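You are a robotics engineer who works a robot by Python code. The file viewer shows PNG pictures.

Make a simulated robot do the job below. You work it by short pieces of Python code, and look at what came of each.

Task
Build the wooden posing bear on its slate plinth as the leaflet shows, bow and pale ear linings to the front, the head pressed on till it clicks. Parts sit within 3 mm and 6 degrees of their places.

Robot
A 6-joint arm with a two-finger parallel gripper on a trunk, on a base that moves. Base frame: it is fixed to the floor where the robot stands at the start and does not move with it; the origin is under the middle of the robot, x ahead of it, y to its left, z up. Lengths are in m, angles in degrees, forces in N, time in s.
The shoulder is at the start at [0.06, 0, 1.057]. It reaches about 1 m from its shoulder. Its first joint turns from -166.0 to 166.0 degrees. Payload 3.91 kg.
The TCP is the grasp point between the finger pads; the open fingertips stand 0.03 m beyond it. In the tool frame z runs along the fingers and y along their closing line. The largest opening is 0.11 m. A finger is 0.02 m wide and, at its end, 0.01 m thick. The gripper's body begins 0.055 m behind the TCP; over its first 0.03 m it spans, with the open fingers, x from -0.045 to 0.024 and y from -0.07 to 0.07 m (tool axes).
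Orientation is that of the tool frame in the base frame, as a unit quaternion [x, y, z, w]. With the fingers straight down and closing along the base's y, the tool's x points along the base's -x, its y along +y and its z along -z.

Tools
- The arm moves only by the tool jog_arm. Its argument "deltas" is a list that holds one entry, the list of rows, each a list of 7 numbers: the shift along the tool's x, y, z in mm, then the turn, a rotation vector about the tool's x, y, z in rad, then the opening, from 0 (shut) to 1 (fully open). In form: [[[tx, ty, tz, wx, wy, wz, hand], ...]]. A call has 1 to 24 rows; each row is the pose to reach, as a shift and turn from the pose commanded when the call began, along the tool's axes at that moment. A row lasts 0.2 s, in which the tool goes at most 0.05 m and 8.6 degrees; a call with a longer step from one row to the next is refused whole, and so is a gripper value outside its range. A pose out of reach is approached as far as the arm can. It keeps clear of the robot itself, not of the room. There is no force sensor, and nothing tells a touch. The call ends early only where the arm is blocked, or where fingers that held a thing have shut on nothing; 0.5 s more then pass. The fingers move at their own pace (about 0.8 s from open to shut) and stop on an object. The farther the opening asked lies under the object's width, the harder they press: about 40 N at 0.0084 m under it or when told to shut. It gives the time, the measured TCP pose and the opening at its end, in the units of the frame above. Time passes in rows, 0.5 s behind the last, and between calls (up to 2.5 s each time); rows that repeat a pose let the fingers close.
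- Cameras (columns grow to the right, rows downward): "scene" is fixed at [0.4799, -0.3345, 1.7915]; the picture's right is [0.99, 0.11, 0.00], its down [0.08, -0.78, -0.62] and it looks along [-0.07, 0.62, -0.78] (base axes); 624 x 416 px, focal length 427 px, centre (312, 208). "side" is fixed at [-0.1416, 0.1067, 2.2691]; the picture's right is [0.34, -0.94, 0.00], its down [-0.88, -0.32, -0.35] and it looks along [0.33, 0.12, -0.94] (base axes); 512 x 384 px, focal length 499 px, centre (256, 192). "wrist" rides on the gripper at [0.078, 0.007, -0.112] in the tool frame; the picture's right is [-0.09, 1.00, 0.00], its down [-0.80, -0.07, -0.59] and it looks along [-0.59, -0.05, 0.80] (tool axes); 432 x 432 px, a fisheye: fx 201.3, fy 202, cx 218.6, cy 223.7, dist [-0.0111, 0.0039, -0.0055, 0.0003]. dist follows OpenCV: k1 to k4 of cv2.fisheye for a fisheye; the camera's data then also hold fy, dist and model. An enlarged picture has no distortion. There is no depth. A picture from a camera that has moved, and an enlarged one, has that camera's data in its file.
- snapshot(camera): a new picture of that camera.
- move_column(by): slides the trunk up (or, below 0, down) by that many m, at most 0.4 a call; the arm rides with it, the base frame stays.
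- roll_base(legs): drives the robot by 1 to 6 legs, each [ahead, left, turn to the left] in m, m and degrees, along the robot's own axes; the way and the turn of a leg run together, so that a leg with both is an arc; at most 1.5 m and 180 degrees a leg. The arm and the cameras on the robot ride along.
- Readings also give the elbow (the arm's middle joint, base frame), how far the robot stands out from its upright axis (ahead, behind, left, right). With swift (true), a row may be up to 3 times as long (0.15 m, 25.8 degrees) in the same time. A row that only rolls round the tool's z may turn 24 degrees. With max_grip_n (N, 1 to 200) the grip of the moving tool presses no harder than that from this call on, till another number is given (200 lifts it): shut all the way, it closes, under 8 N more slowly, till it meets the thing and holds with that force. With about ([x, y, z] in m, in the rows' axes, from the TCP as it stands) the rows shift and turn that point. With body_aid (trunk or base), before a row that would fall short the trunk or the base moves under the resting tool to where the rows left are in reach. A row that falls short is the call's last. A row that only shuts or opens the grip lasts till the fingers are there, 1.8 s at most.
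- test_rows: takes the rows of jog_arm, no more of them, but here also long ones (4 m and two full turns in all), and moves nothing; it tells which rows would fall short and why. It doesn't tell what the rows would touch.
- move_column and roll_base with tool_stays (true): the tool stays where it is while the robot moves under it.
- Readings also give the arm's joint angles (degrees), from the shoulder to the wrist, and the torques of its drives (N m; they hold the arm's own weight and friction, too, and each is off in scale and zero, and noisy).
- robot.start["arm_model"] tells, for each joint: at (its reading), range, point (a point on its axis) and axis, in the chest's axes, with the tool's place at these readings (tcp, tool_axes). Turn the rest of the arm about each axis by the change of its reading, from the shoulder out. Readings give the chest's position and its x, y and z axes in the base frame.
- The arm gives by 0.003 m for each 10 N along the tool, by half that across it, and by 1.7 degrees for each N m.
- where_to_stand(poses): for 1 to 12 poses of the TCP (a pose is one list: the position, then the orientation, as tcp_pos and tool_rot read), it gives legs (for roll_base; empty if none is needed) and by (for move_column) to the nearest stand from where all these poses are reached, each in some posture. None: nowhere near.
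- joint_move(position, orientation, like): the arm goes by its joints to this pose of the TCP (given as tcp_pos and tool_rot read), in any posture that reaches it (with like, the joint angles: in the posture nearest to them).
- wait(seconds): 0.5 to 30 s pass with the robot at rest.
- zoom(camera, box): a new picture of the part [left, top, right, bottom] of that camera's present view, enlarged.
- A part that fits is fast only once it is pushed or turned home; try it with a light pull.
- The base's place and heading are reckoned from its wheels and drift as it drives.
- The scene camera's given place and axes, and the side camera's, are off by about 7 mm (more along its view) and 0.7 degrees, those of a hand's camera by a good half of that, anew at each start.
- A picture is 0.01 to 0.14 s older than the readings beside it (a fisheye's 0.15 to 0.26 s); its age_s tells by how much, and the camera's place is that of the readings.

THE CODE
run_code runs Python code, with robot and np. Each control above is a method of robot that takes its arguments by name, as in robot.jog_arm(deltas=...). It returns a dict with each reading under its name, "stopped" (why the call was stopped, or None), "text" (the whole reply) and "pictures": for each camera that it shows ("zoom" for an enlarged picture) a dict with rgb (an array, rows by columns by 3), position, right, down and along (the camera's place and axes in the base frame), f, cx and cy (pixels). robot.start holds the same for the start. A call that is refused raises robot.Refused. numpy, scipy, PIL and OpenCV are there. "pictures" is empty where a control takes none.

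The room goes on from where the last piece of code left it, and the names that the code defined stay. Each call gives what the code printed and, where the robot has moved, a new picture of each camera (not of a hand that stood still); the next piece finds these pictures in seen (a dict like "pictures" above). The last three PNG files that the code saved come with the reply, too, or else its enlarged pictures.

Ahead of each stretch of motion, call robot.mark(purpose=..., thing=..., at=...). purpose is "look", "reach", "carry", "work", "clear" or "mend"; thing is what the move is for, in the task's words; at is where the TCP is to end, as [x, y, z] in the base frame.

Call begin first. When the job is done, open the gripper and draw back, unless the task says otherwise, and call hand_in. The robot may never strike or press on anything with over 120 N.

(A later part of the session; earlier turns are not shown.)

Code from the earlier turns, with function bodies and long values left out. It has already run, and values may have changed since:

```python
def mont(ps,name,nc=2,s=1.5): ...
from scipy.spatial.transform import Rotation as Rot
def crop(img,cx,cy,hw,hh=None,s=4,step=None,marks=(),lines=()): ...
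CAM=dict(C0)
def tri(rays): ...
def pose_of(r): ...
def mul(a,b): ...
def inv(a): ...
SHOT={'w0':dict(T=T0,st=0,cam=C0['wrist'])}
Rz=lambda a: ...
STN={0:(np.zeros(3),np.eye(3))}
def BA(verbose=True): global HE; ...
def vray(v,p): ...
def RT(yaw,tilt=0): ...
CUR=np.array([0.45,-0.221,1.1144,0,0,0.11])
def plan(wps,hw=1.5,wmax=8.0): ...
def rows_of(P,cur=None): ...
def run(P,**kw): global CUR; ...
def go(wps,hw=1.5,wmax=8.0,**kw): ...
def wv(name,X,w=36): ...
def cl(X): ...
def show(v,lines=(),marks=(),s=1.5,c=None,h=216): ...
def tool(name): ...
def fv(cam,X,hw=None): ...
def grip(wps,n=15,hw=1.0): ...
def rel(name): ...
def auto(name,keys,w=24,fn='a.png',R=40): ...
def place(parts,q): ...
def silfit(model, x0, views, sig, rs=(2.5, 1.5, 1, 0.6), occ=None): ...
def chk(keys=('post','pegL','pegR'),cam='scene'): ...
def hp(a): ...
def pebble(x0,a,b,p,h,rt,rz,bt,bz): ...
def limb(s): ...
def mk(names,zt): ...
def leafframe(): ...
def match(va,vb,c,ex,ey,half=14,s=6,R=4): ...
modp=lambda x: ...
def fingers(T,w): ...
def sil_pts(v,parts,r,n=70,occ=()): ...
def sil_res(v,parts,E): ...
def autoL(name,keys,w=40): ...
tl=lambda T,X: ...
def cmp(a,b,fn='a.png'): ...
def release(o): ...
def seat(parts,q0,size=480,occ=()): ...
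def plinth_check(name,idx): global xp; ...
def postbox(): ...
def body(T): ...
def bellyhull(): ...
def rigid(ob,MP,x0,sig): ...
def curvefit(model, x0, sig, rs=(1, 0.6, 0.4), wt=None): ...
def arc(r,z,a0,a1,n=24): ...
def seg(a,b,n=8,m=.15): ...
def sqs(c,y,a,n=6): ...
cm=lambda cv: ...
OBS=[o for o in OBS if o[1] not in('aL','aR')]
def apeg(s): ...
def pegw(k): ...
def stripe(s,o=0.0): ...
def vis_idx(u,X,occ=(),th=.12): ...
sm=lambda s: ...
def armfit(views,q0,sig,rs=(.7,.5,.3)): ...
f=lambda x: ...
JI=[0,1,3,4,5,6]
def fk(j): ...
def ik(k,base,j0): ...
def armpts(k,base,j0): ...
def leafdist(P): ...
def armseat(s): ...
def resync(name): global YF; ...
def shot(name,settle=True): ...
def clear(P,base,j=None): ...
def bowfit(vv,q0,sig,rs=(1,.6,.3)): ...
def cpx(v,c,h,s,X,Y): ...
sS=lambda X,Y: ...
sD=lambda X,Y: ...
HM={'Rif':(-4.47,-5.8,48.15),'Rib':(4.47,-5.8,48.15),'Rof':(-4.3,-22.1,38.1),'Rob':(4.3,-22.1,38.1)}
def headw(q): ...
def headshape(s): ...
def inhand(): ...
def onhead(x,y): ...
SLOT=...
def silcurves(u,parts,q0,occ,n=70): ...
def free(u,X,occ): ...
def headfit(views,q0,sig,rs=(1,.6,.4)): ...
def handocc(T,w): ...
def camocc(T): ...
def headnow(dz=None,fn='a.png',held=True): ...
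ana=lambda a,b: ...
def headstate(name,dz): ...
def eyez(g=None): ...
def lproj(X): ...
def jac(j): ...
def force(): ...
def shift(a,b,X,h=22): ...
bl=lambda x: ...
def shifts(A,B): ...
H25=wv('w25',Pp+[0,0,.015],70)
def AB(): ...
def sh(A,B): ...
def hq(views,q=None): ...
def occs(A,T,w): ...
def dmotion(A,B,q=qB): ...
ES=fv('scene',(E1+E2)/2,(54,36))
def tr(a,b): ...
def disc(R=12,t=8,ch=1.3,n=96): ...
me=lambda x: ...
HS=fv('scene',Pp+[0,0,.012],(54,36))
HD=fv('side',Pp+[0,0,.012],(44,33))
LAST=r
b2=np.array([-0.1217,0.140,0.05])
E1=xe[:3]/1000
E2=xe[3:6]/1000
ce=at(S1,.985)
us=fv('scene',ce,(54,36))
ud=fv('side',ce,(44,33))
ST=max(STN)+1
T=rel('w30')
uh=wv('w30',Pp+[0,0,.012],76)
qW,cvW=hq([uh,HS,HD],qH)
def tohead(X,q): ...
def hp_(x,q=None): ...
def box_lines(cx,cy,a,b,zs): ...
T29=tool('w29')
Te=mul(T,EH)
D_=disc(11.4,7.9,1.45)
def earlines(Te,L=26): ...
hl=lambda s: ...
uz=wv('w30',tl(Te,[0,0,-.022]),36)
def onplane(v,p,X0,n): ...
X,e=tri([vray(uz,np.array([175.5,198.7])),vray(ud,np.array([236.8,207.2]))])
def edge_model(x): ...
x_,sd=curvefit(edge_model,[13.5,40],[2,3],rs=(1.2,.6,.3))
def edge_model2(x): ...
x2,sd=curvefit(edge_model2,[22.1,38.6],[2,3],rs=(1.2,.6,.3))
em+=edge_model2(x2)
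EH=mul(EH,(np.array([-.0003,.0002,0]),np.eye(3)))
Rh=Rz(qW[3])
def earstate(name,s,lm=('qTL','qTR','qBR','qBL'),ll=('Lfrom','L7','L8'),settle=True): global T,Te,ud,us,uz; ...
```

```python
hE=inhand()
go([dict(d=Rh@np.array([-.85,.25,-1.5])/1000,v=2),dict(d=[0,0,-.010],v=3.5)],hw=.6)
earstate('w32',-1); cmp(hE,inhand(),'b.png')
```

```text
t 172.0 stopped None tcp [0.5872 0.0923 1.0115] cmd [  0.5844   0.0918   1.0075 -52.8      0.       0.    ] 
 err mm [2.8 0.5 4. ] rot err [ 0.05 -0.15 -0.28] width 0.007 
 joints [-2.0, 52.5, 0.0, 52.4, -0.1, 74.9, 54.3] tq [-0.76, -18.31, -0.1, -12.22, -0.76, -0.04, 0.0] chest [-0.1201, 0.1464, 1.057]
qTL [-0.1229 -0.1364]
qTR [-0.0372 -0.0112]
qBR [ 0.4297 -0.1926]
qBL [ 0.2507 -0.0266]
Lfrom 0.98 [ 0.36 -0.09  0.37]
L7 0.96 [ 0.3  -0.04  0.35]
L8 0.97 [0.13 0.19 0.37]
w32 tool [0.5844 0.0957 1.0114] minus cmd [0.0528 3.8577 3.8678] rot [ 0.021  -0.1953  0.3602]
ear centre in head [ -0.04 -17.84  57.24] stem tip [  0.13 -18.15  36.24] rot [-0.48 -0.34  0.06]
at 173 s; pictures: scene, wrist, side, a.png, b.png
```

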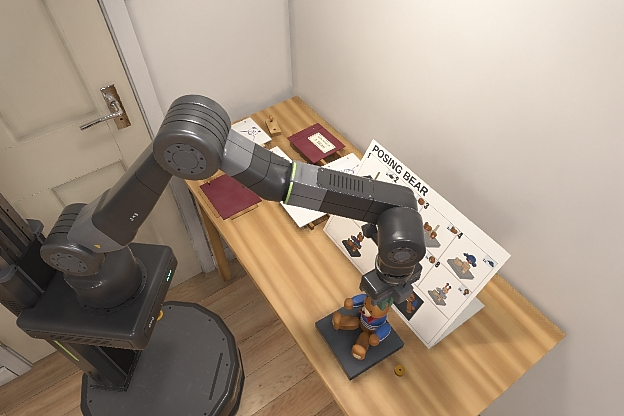

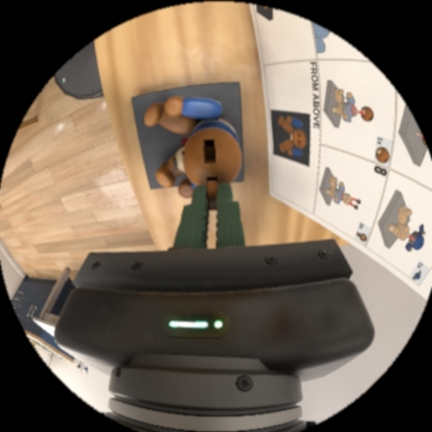

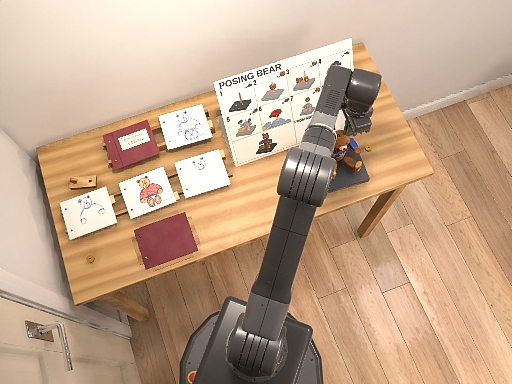

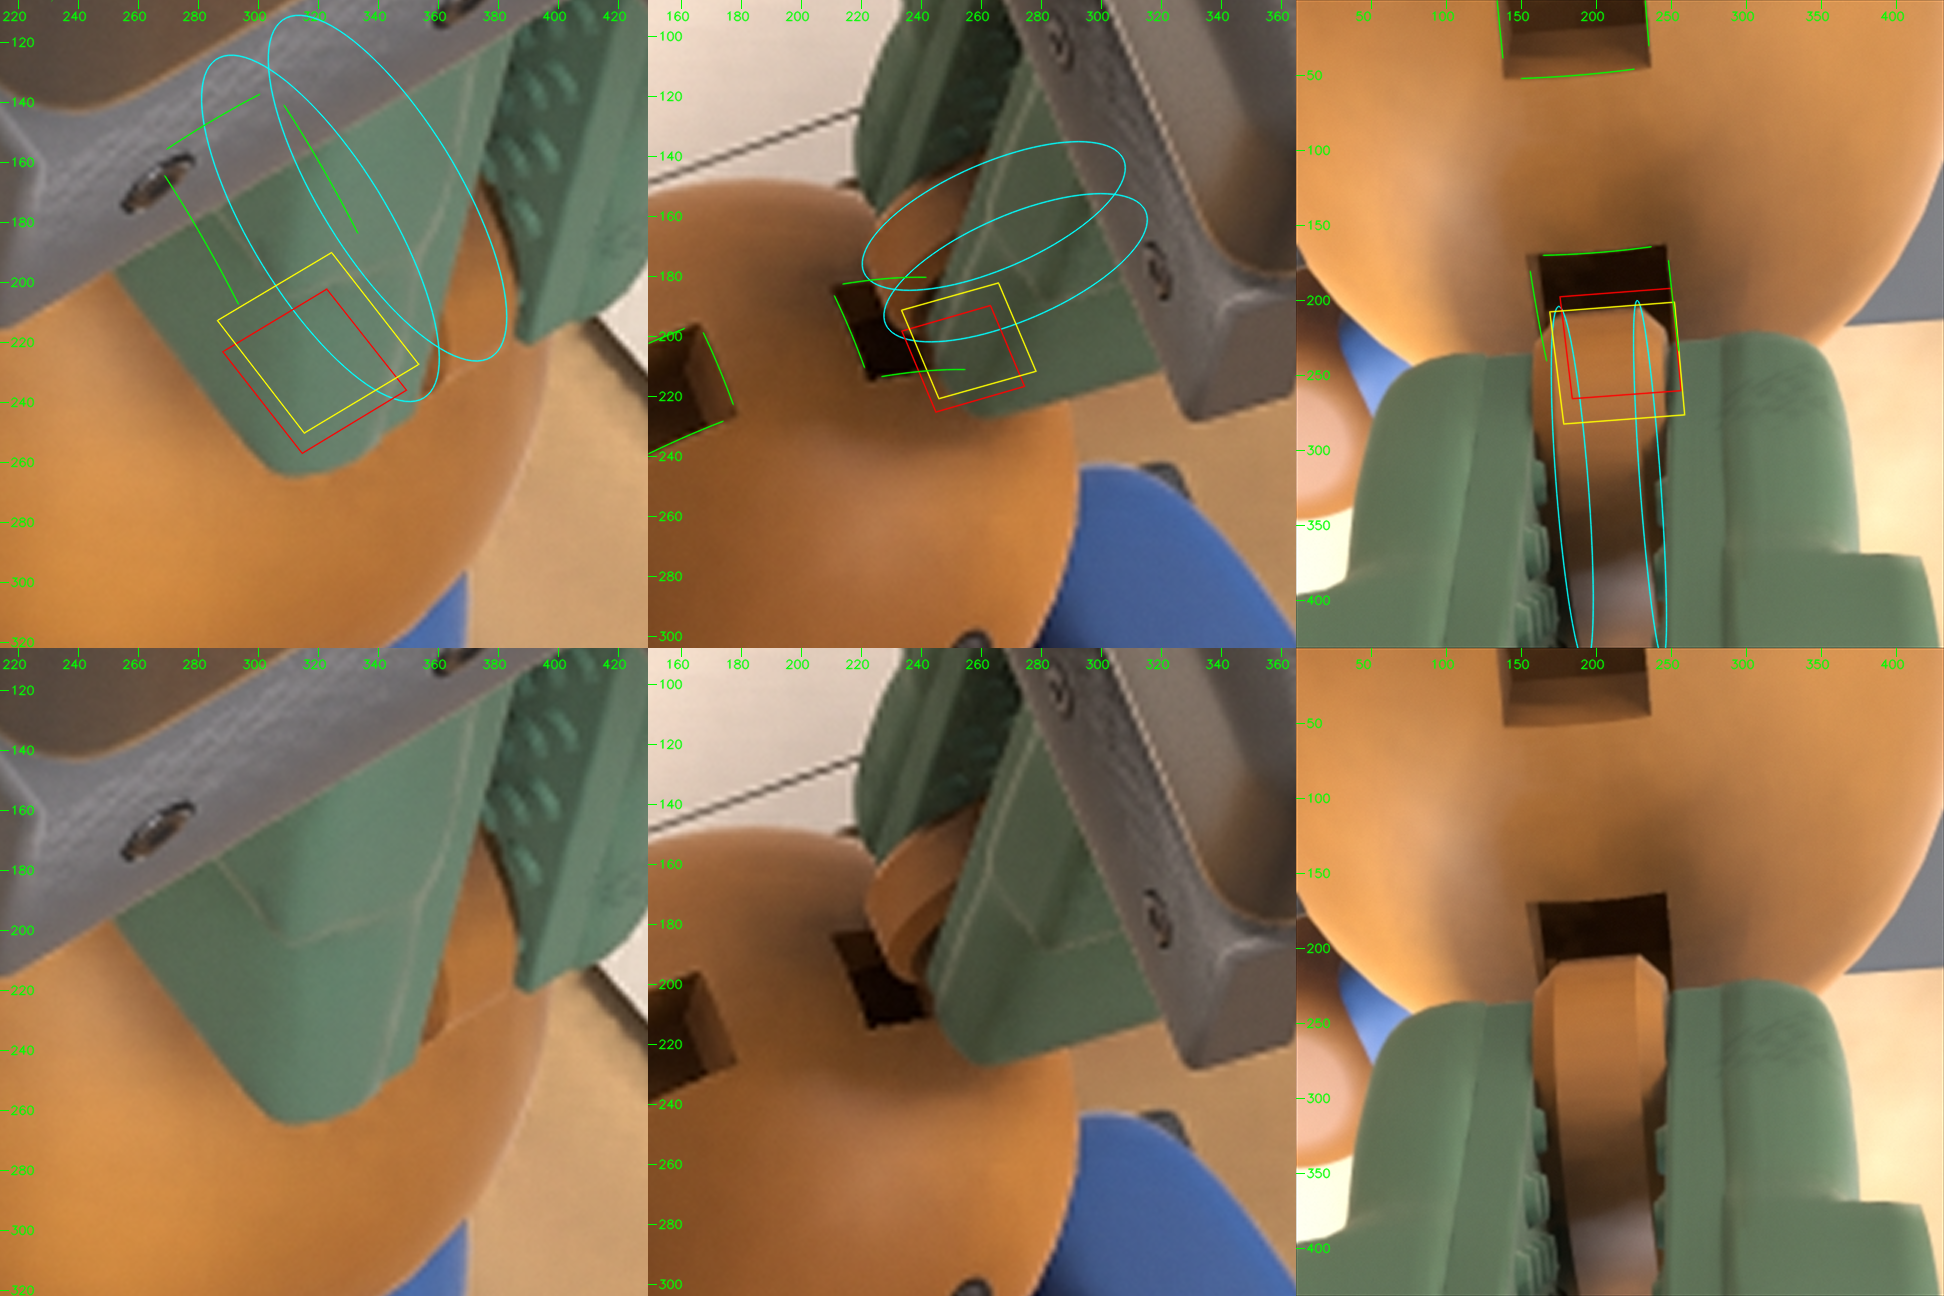

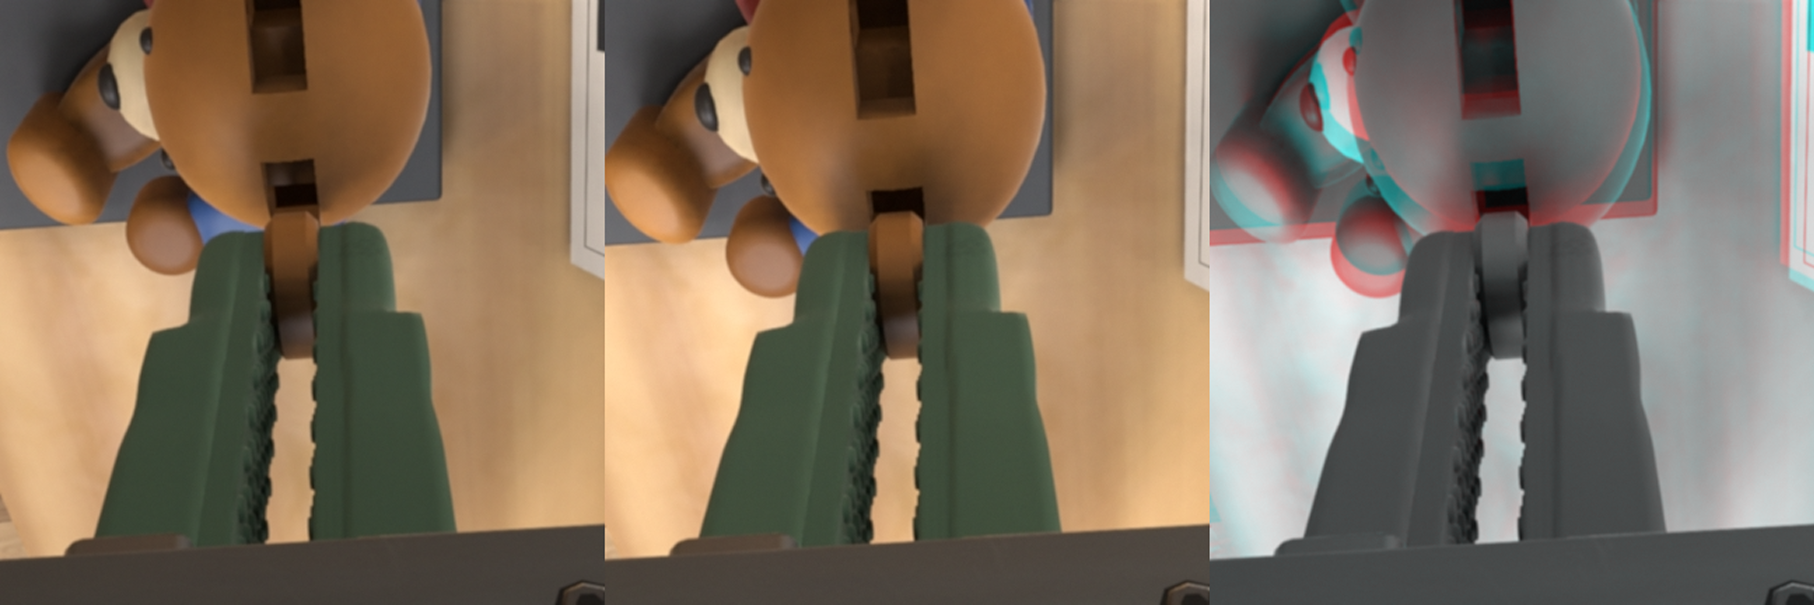

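```python
t0=np.array(LAST['joint torques'])[JI]
go([dict(d=[0,0,-.0065],v=3)],hw=.6); force()
earstate('w33',-1,settle=False); cmp(hE,inhand(),'b.png')
```

```text
t 173.4 stopped None tcp [0.5869 0.0933 1.0049] cmd [  0.5844   0.0918   1.001  -52.8      0.       0.    ] 
 err mm [2.5 1.5 3.9] rot err [-0.1  -0.21 -0.28] width 0.007 
 joints [-2.0, 52.9, 0.0, 52.7, 0.0, 74.1, 54.3] tq [-0.66, -17.17, -0.35, -11.27, -0.75, -0.13, -0.05] chest [-0.1202, 0.1464, 1.057]
wrench [-1.8 -0.1 -2.3 -0.1 -0.5  0. ]
qTL [ 0.1064 -0.2491]
qTR [0.2257 0.1564]
qBR [ 0.1766 -0.4698]
qBL [0.0045 0.183 ]
Lfrom 0.99 [ 0.26 -0.03  0.3 ]
L7 0.97 [ 0.27 -0.03  0.32]
L8 0.97 [0.27 0.02 0.37]
w33 tool [0.5843 0.0955 1.0052] minus cmd [-0.0297  3.7151  4.2214] rot [ 0.0425 -0.2439  0.3683]
ear centre in head [ -0.15 -17.95  51.09] stem tip [  0.04 -18.26  30.09] rot [-0.49 -0.39  0.07]
at 173 s; pictures: scene, wrist, side, a.png, b.png
```

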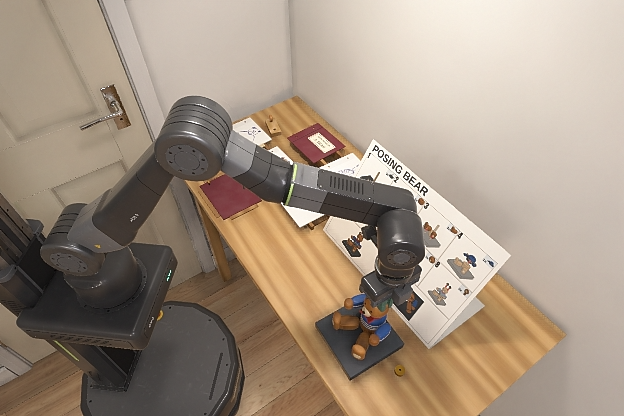

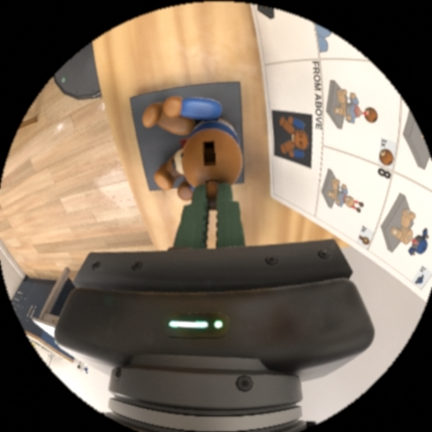

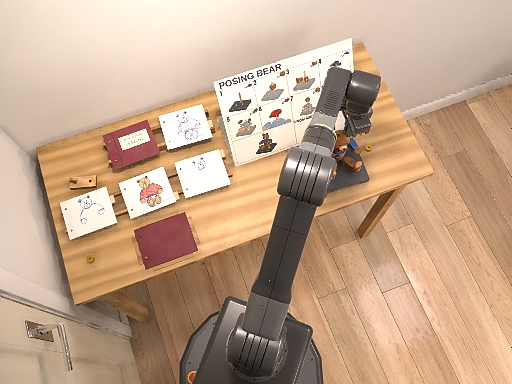

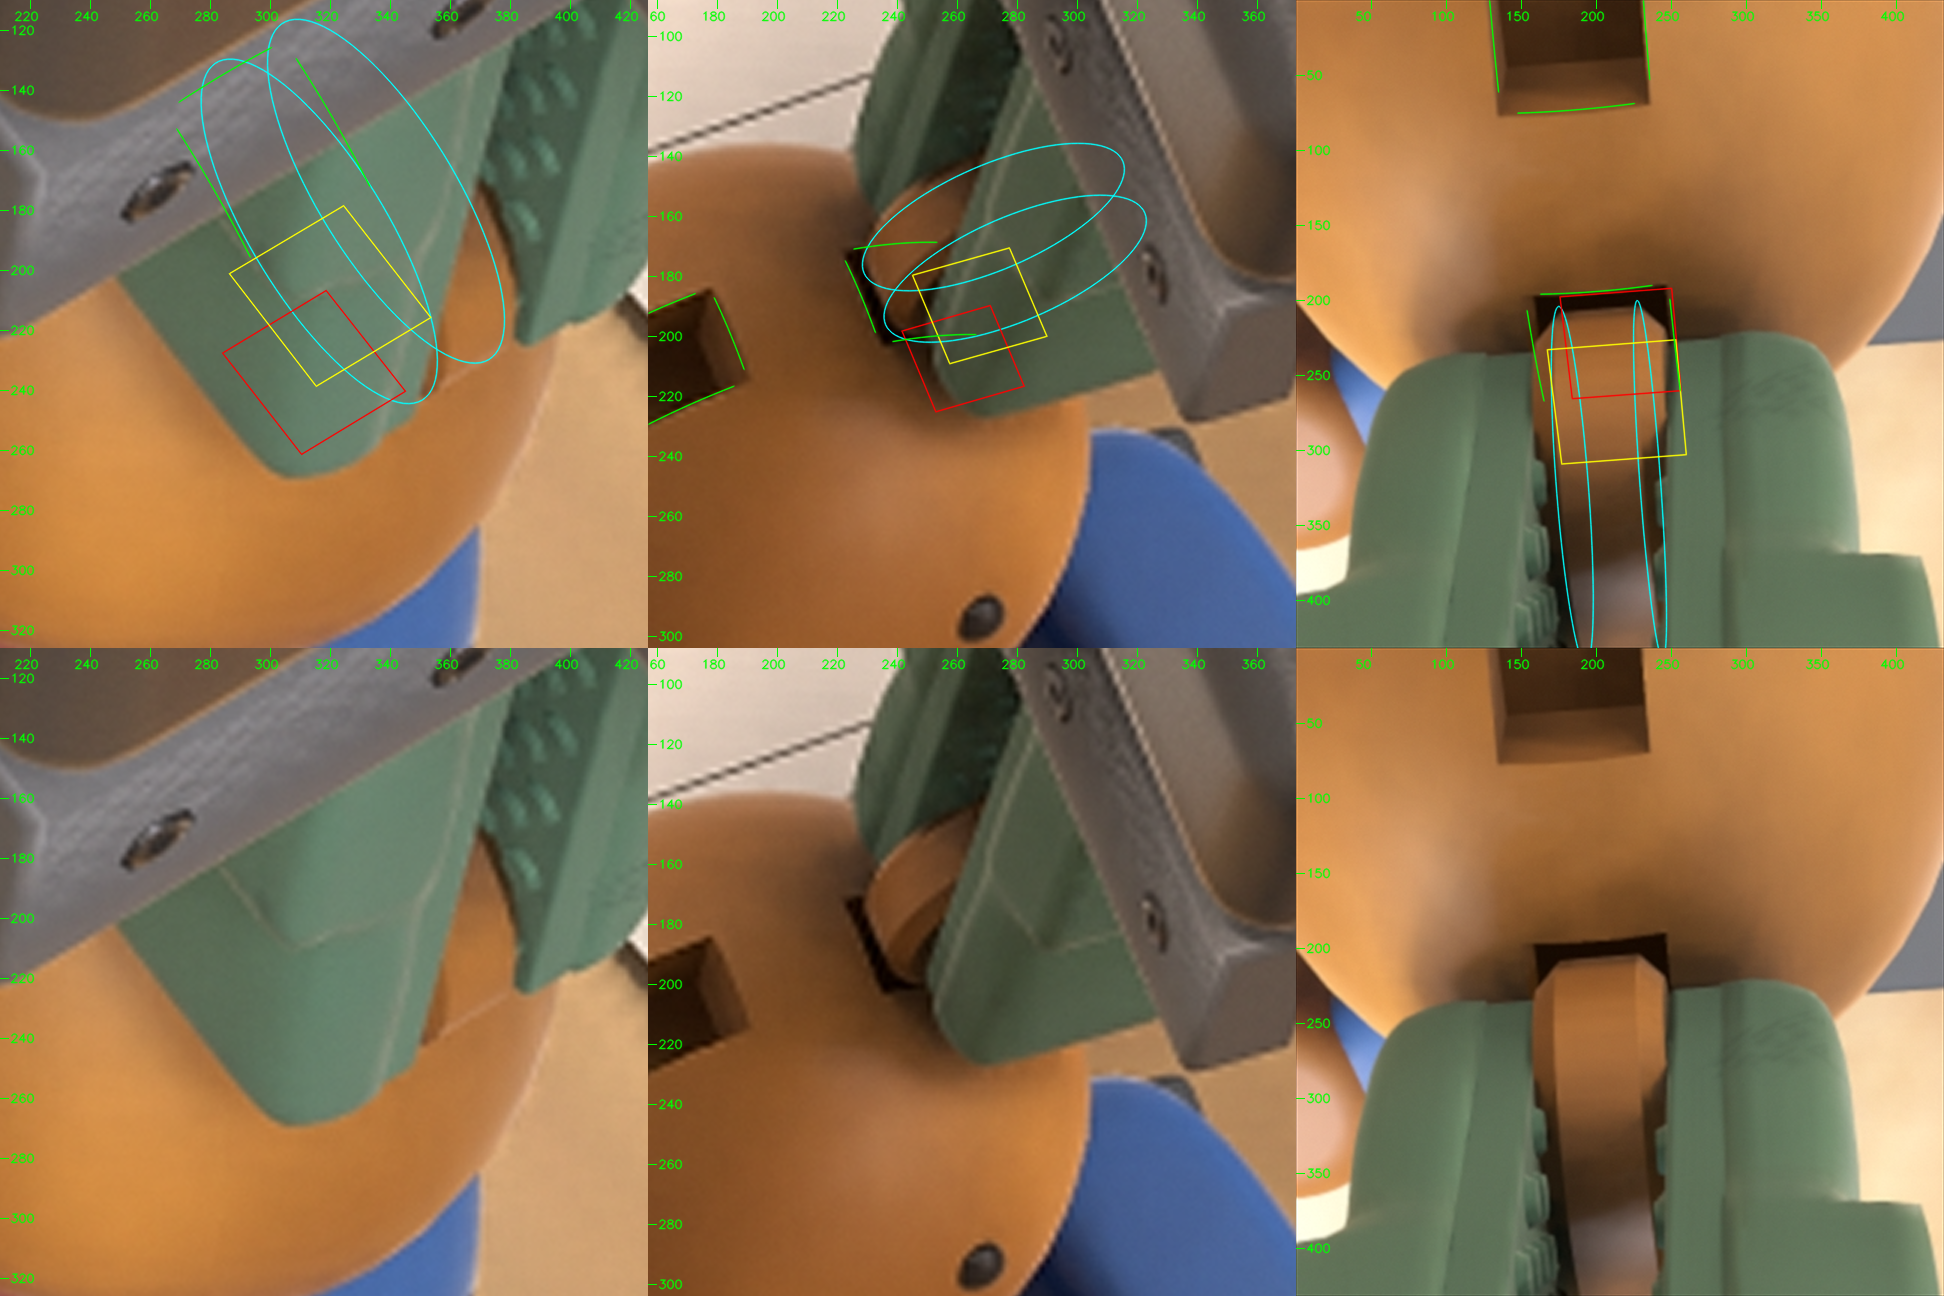

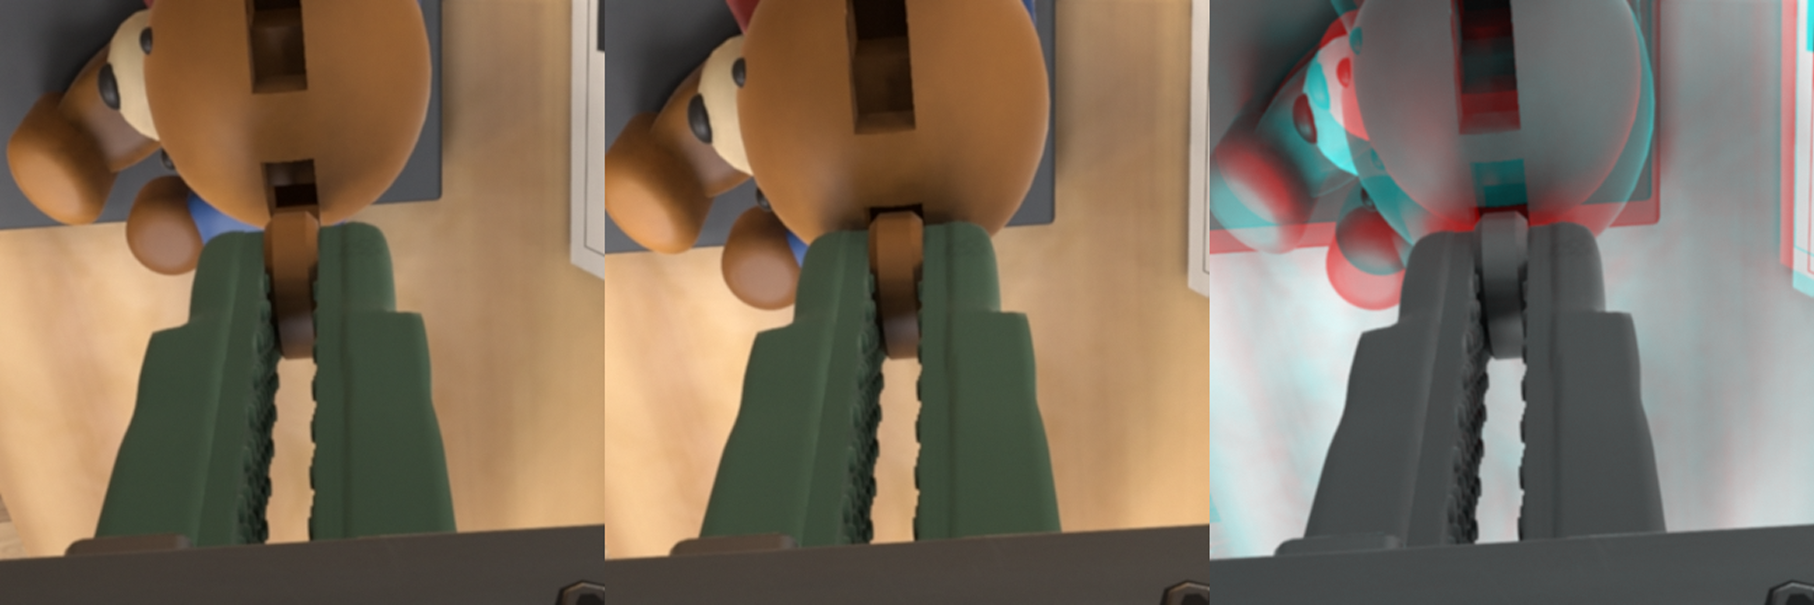

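```python
offB=T[0]-CUR[:3]; STB=ST
robot.mark(purpose="clear",thing="first ear",at=[0.5843,0.0955,1.035])
release(0.024)
g2=E2-RT(115.2,-8)@[0,0,.0272]-[.0005,-.0003,.0002]; print(g2)
P=plan([dict(z=1.034,v=24),dict(p=[.53,.16,1.05],yaw=-38,v=45),dict(p=g2+[.02,-.045,.07],yaw=105,tilt=-8,v=48),dict(p=g2+[0,0,.028],yaw=115.2,v=40)],hw=1.0,wmax=8.45); print(len(P)); clear(P,b2); clear([np.r_[g2,115.2,-8,0]],b2); print(P[:4],P[-3:])
print(robot.test_rows(deltas=[rows_of(P)])['text'])
ce=hp_([0,-17.9,51])[0]
mont([show(fv('scene',ce,(54,36)),c=ce),show(fv('side',ce,(44,33)),c=ce),show(inhand())],'a.png',nc=3,s=1)
```

```text
t 174.0 stopped None tcp [0.587  0.0916 1.005 ] cmd [  0.5844   0.0918   1.001  -52.8      0.       0.024 ] 
 err mm [ 2.6 -0.2  4. ] rot err [ 0.   -0.26 -0.33] width 0.0238 
 joints [-2.0, 52.9, 0.0, 52.7, 0.0, 74.1, 54.2] tq [-1.21, -18.76, -0.4, -11.94, -0.81, -0.06, -0.01] chest [-0.1201, 0.1464, 1.0569]
[0.2095 0.8323 0.8757]
24
min clearance leaflet/back wall/left wall [ 92. 101.  53.] end joints [-72.  70.   0.  35.   6.  70. -45.]
min clearance leaflet/back wall/left wall [356. 101.  53.] end joints [-72.  72.   0.  35.   6.  67. -45.]
[[  0.5844   0.0918   1.0053 -52.8      0.       0.024 ]
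 [  0.5831   0.0934   1.0241 -52.4533   0.       0.024 ]
 [  0.5671   0.1135   1.0388 -48.1007   0.       0.024 ]
 [  0.5404   0.1477   1.0463 -40.656   -0.0241   0.024 ]] [[  0.2218   0.8046   0.9293 108.9193  -7.995    0.024 ]
 [  0.2117   0.8273   0.9084 114.0677  -8.       0.024 ]
 [  0.2095   0.8323   0.9037 115.2     -8.       0.024 ]]
every row is in reach
at 174 s; pictures: scene, wrist, side, a.png
```

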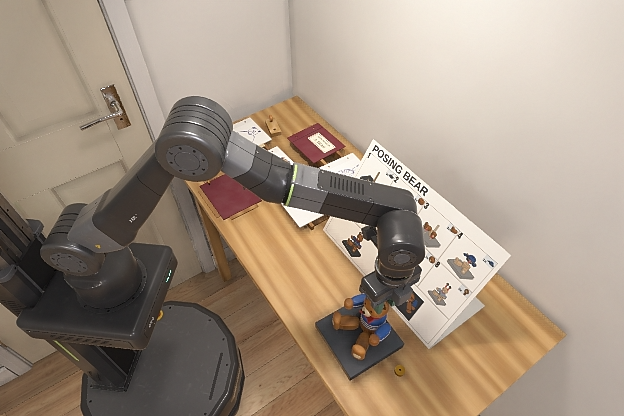

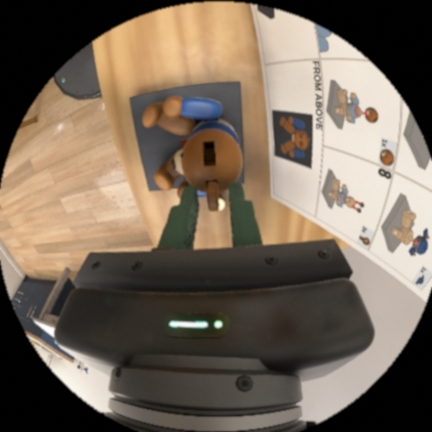

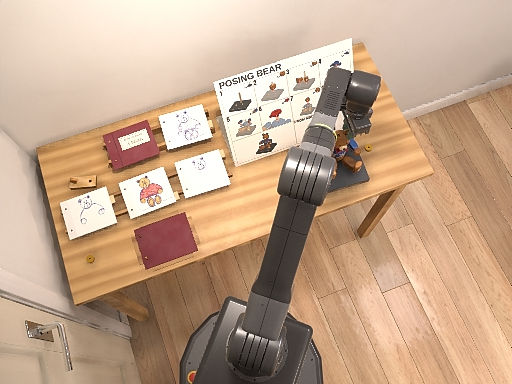

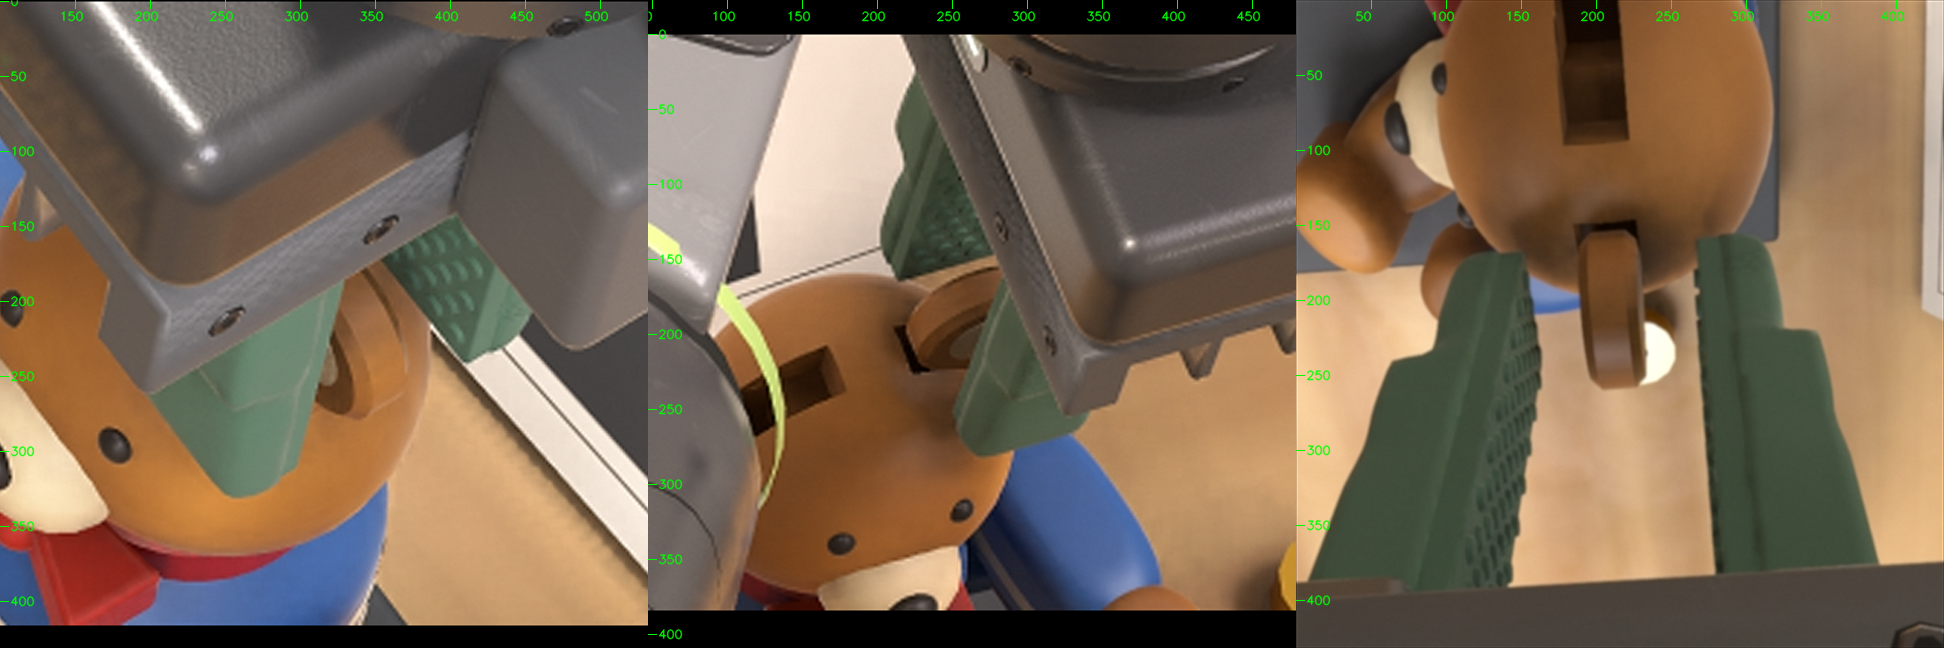

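```python
robot.mark(purpose="reach",thing="second ear",at=[float(v) for v in g2])
run(P); ST=0
shot('w34'); Z=auto('w34',['sp2','A1','B2'],w=30,fn='b.png',R=50); BA(False); T=rel('w34')
V2b=wv('w34',E2-[0,0,.004],44)
m2=lambda x:{'e':place([D_],x)}
x2,sd=silfit(m2,np.r_[E2*1000,205.3],[('e',V2b)],[2,2,.05,1],rs=(1.2,.6,.3)); print(x2-np.r_[E2*1000,205.3])
ce=hp_([0,-5,45])[0]; F1s=fv('scene',ce,(54,36)); F1d=fv('side',ce,(44,33))
mont([show(F1s,c=ce),show(F1d,c=ce),show(V2b,[cl(m2(x2)['e'][0][i*96:i*96+96]) for i in(0,3)])],'a.png',nc=3,s=1)
```

```text
t 179.3 stopped None tcp [0.2187 0.8369 0.9039] cmd [  0.2095   0.8323   0.9037 115.2     -8.       0.024 ] 
 err mm [9.2 4.6 0.2] rot err [-0.04 -0.34 -0.66] width 0.0238 
 joints [-72.3, 69.9, 0.0, 34.3, 5.4, 69.8, -44.8] tq [-0.28, -20.96, -0.56, -12.94, -0.73, 0.0, -0.06] chest [-0.1235, 0.1489, 1.0569]
sp2 [-0.0137  0.0096  0.    ] 0.00248151724239764
A1 [0.2387 0.1134 0.    ] 0.003194462264968036
B2 [ 0.413  -0.2895  0.    ] 0.003475869730318142
w34 tool [0.209  0.8324 0.9034] minus cmd [-0.4613  0.0385 -0.3   ] rot [-0.2348 -0.3491  0.1746]
rms 0.84
[-0.1465  0.0793 -0.0046  0.797 ]
at 180 s; pictures: scene, wrist, side, b.png, a.png
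```

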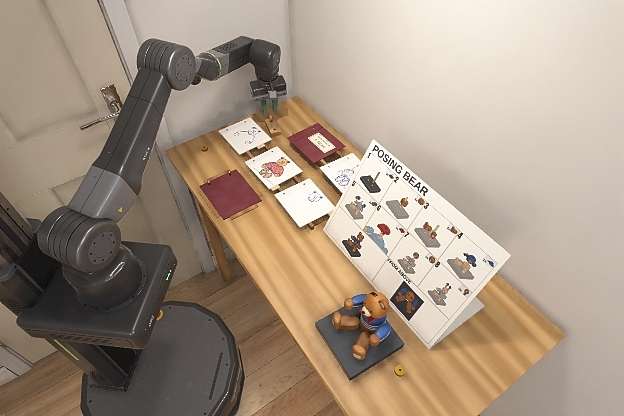

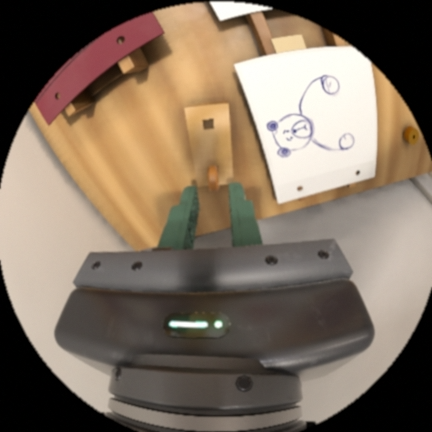

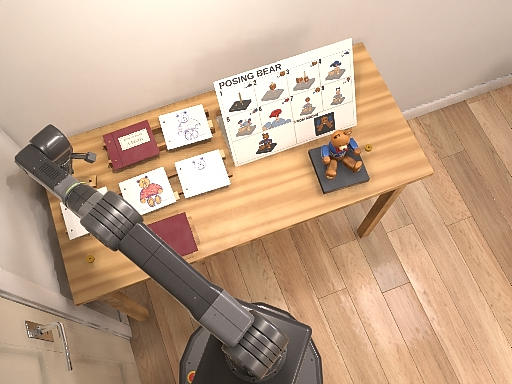

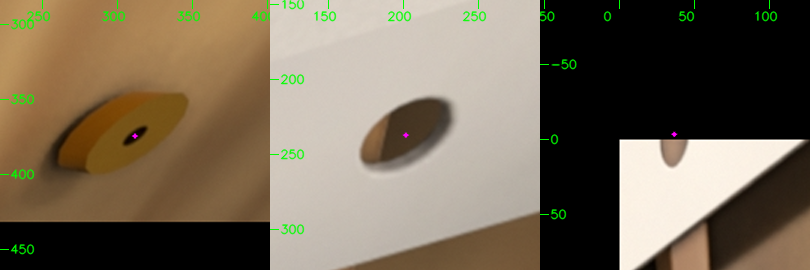

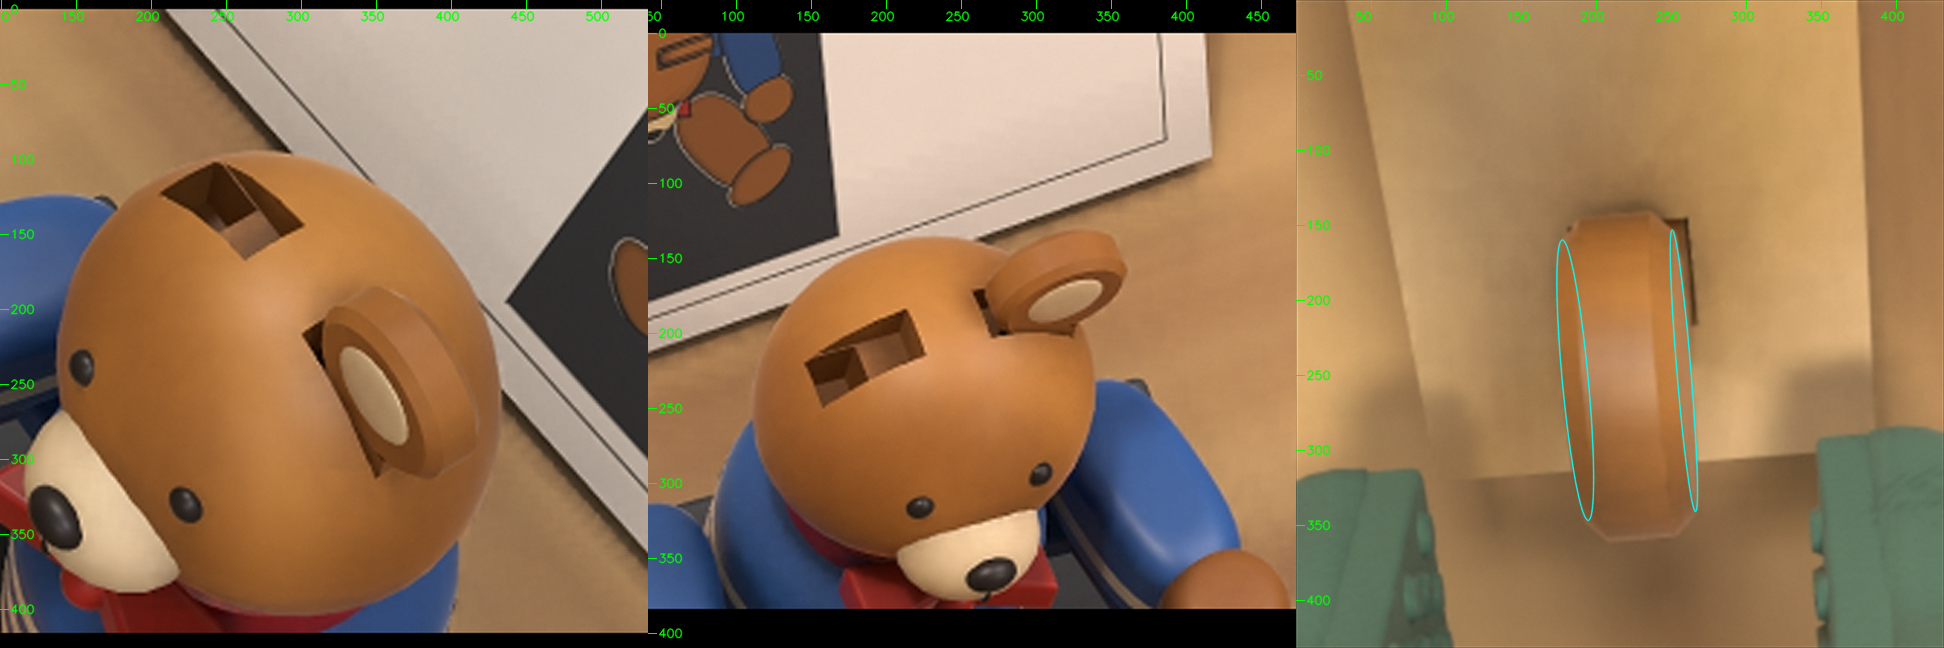

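```python
OBS[:]=[o for o in OBS if not(o[0]=='w34' and o[1]=='B2')]; auto('w34',['A2'],w=30,fn=None,R=30); BA(False); T=rel('w34')
V2b=wv('w34',E2-[0,0,.004],44); x2,sd=silfit(m2,np.r_[E2*1000,205.3],[('e',V2b)],[2,2,.05,1],rs=(1.2,.6,.3)); print(x2-np.r_[E2*1000,205.3])
g=CUR[:3]+x2[:3]/1000-tl(T,[0,0,.0272]); print(g); assert np.linalg.norm(g-g2)<.003
grip([dict(p=g,v=12)],n=12)
shot('w35'); auto('w35',['sp2','A1','A2'],w=30,fn='b.png',R=25); BA(False); T=rel('w35')
V2g=wv('w35',E2-[0,0,.004],60); ES4=fv('scene',(E1+E2)/2,(54,36))
print('ear in tool',(E2-T[0])@T[1]*1000); hE=inhand()
mont([show(V2g,[cl(m2(x2)['e'][0][i*96:i*96+96]) for i in(1,2)]),show(ES,c=E2),show(ES4,c=E2)],'a.png',nc=3,s=1)
```

```text
A2 [-0.0649 -0.0086  0.    ] 0.003185652155203797
w34 tool [0.2091 0.8322 0.9036] minus cmd [-0.3242 -0.0741 -0.1233] rot [-0.2365 -0.3659  0.1387]
rms 0.82
[-0.0167  0.0618 -0.0037  0.7903]
[0.2101 0.8323 0.8761]
t 182.9 stopped None tcp [0.2215 0.8353 0.8746] cmd [  0.2101   0.8323   0.8761 115.2     -8.       0.    ] 
 err mm [11.4  3.  -1.5] rot err [-0.49 -0.19 -0.73] width 0.0068 
 joints [-72.1, 72.1, 0.0, 34.5, 5.6, 67.9, -45.3] tq [-0.78, -21.73, -0.5, -11.63, -0.62, -0.13, -0.07] chest [-0.1235, 0.1489, 1.0569]
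sp2 [-2.8149  1.0555  0.    ] 0.0024794814147600084
A1 [-2.2739  1.8433  0.    ] 0.0032002228445596396
A2 [-1.9158  2.332   0.    ] 0.003214509896573659
w35 tool [0.2107 0.8309 0.8749] minus cmd [ 0.6539 -1.3941 -1.1856] rot [-0.4572 -0.2271  0.1406]
ear in tool [-1.7411  0.2267 26.3446]
at 183 s; pictures: scene, wrist, side, b.png, a.png
```

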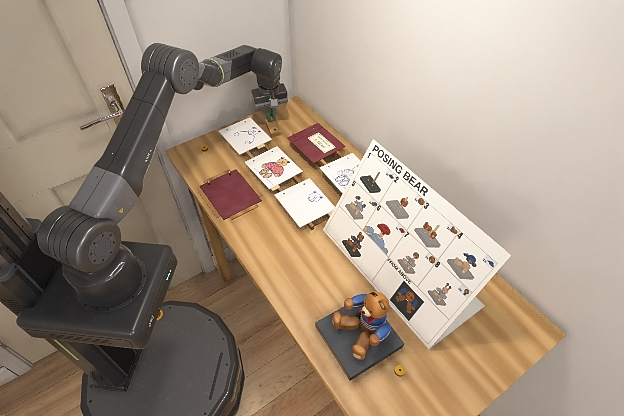

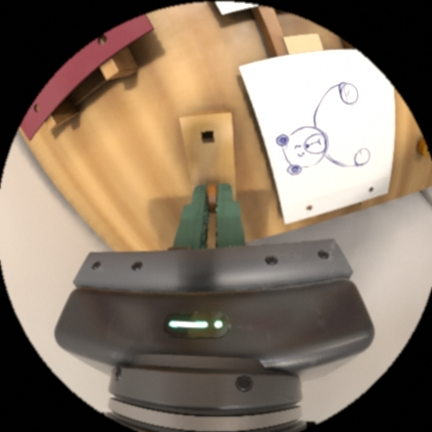

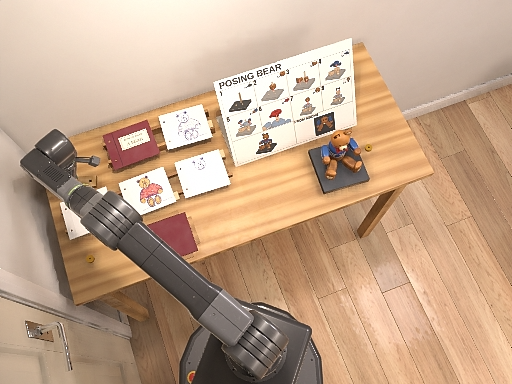

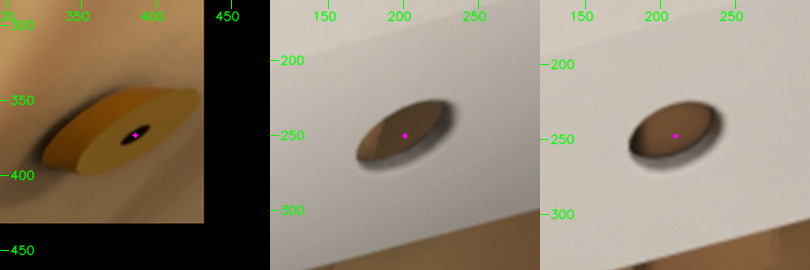

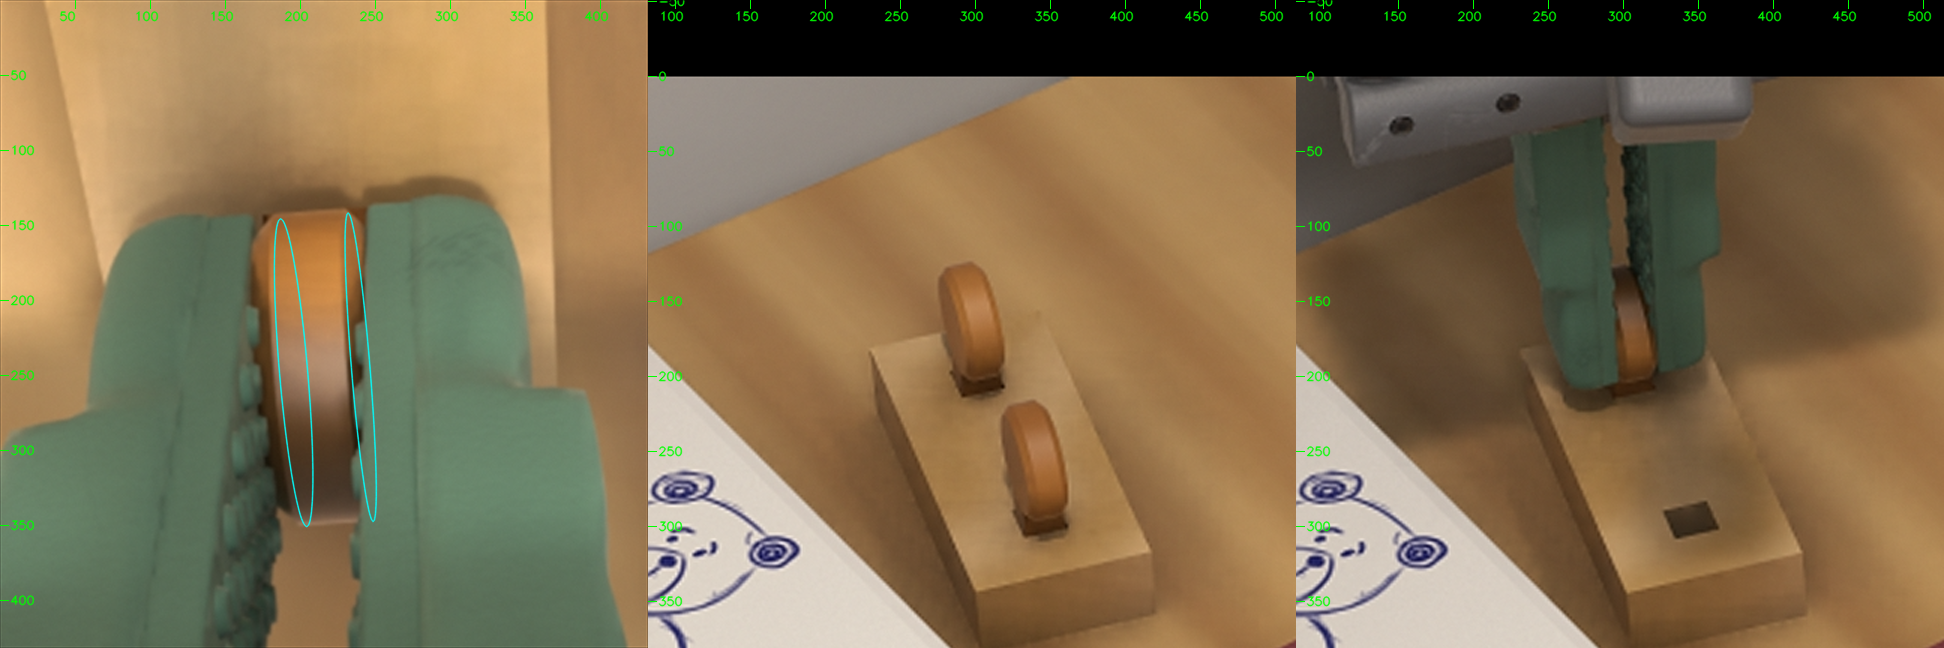

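```python
EH=mul(inv(T),(E2,Rz(205.34))); EH=(EH[0]*[1,0,1],EH[1]); print(EH[0])
S2=hp_([0,17.93,72])[0]; Rt=RT(-52.8,-8); tg=S2-Rt@EH[0]-offB+[0,0,0]; print(tg,offB)
robot.mark(purpose="carry",thing="second ear",at=[float(v) for v in tg+offB-[0,0,.021]])
go([dict(z=.901,v=11)],hw=.7)
ES5=fv('scene',(E1+E2)/2,(54,36)); s_=shift(ES4,ES5,np.array([.2193,.7709,.827]),30); print('holder shift',s_)
assert abs(s_[0])<2 and LAST['width']>.005
P=plan([dict(p=[CUR[0]+.02,CUR[1]-.045,.95],yaw=102,v=46),dict(p=tg+[-.018,.028,.022],yaw=-46,v=48),dict(p=tg,yaw=-52.8,v=30)],hw=1.3,wmax=8.3); print(len(P)); clear(P,b2)
run(P); ST=STB
earstate('w36',1); cmp(hE,inhand(),'b.png')
```

```text
[-0.0017  0.      0.0263]
[0.5586 0.1254 1.0203] [-0.      0.0037  0.0042]
t 184.6 stopped None tcp [0.2203 0.8366 0.9012] cmd [  0.2101   0.8323   0.901  115.2     -8.       0.    ] 
 err mm [10.2  4.3  0.2] rot err [-0.49 -0.19 -0.73] width 0.0068 
 joints [-72.2, 70.3, 0.0, 33.9, 5.5, 70.2, -45.0] tq [-1.33, -20.83, -0.4, -12.26, -0.72, -0.06, 0.01] chest [-0.1236, 0.1489, 1.0569]
holder shift (-0.22, -0.08)
23
min clearance leaflet/back wall/left wall [ 86. 102.  57.] end joints [-7. 47.  0. 64. -8. 65. 63.]
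t 190.0 stopped None tcp [0.5623 0.1263 1.0242] cmd [  0.5586   0.1254   1.0203 -52.8     -8.       0.    ] 
 err mm [3.7 0.9 3.9] rot err [-0.41 -0.4  -0.58] width 0.0068 
 joints [-7.5, 46.5, 0.0, 63.5, -8.1, 65.8, 63.0] tq [-0.78, -16.93, -0.41, -11.95, -0.83, -0.09, -0.05] chest [-0.1216, 0.1468, 1.0571]
qTL [-0.3248  0.3045]
qTR [ 0.4691 -0.3182]
qBR [-0.0759 -0.0321]
qBL [-0.2133  0.2456]
Lfrom 0.98 [ 0.95 -0.28  0.91]
L7 0.97 [ 0.76 -0.2   0.75]
L8 0.97 [0.58 0.06 0.82]
w36 tool [0.5596 0.129  1.0243] minus cmd [0.9761 3.6373 3.9328] rot [-0.3071 -0.4764  0.1833]
ear centre in head [ 0.85 17.01 71.77] stem tip [ 0.97 16.5  50.78] rot [-1.04 -0.2  -0.11]
at 191 s; pictures: scene, wrist, side, a.png, b.png
```

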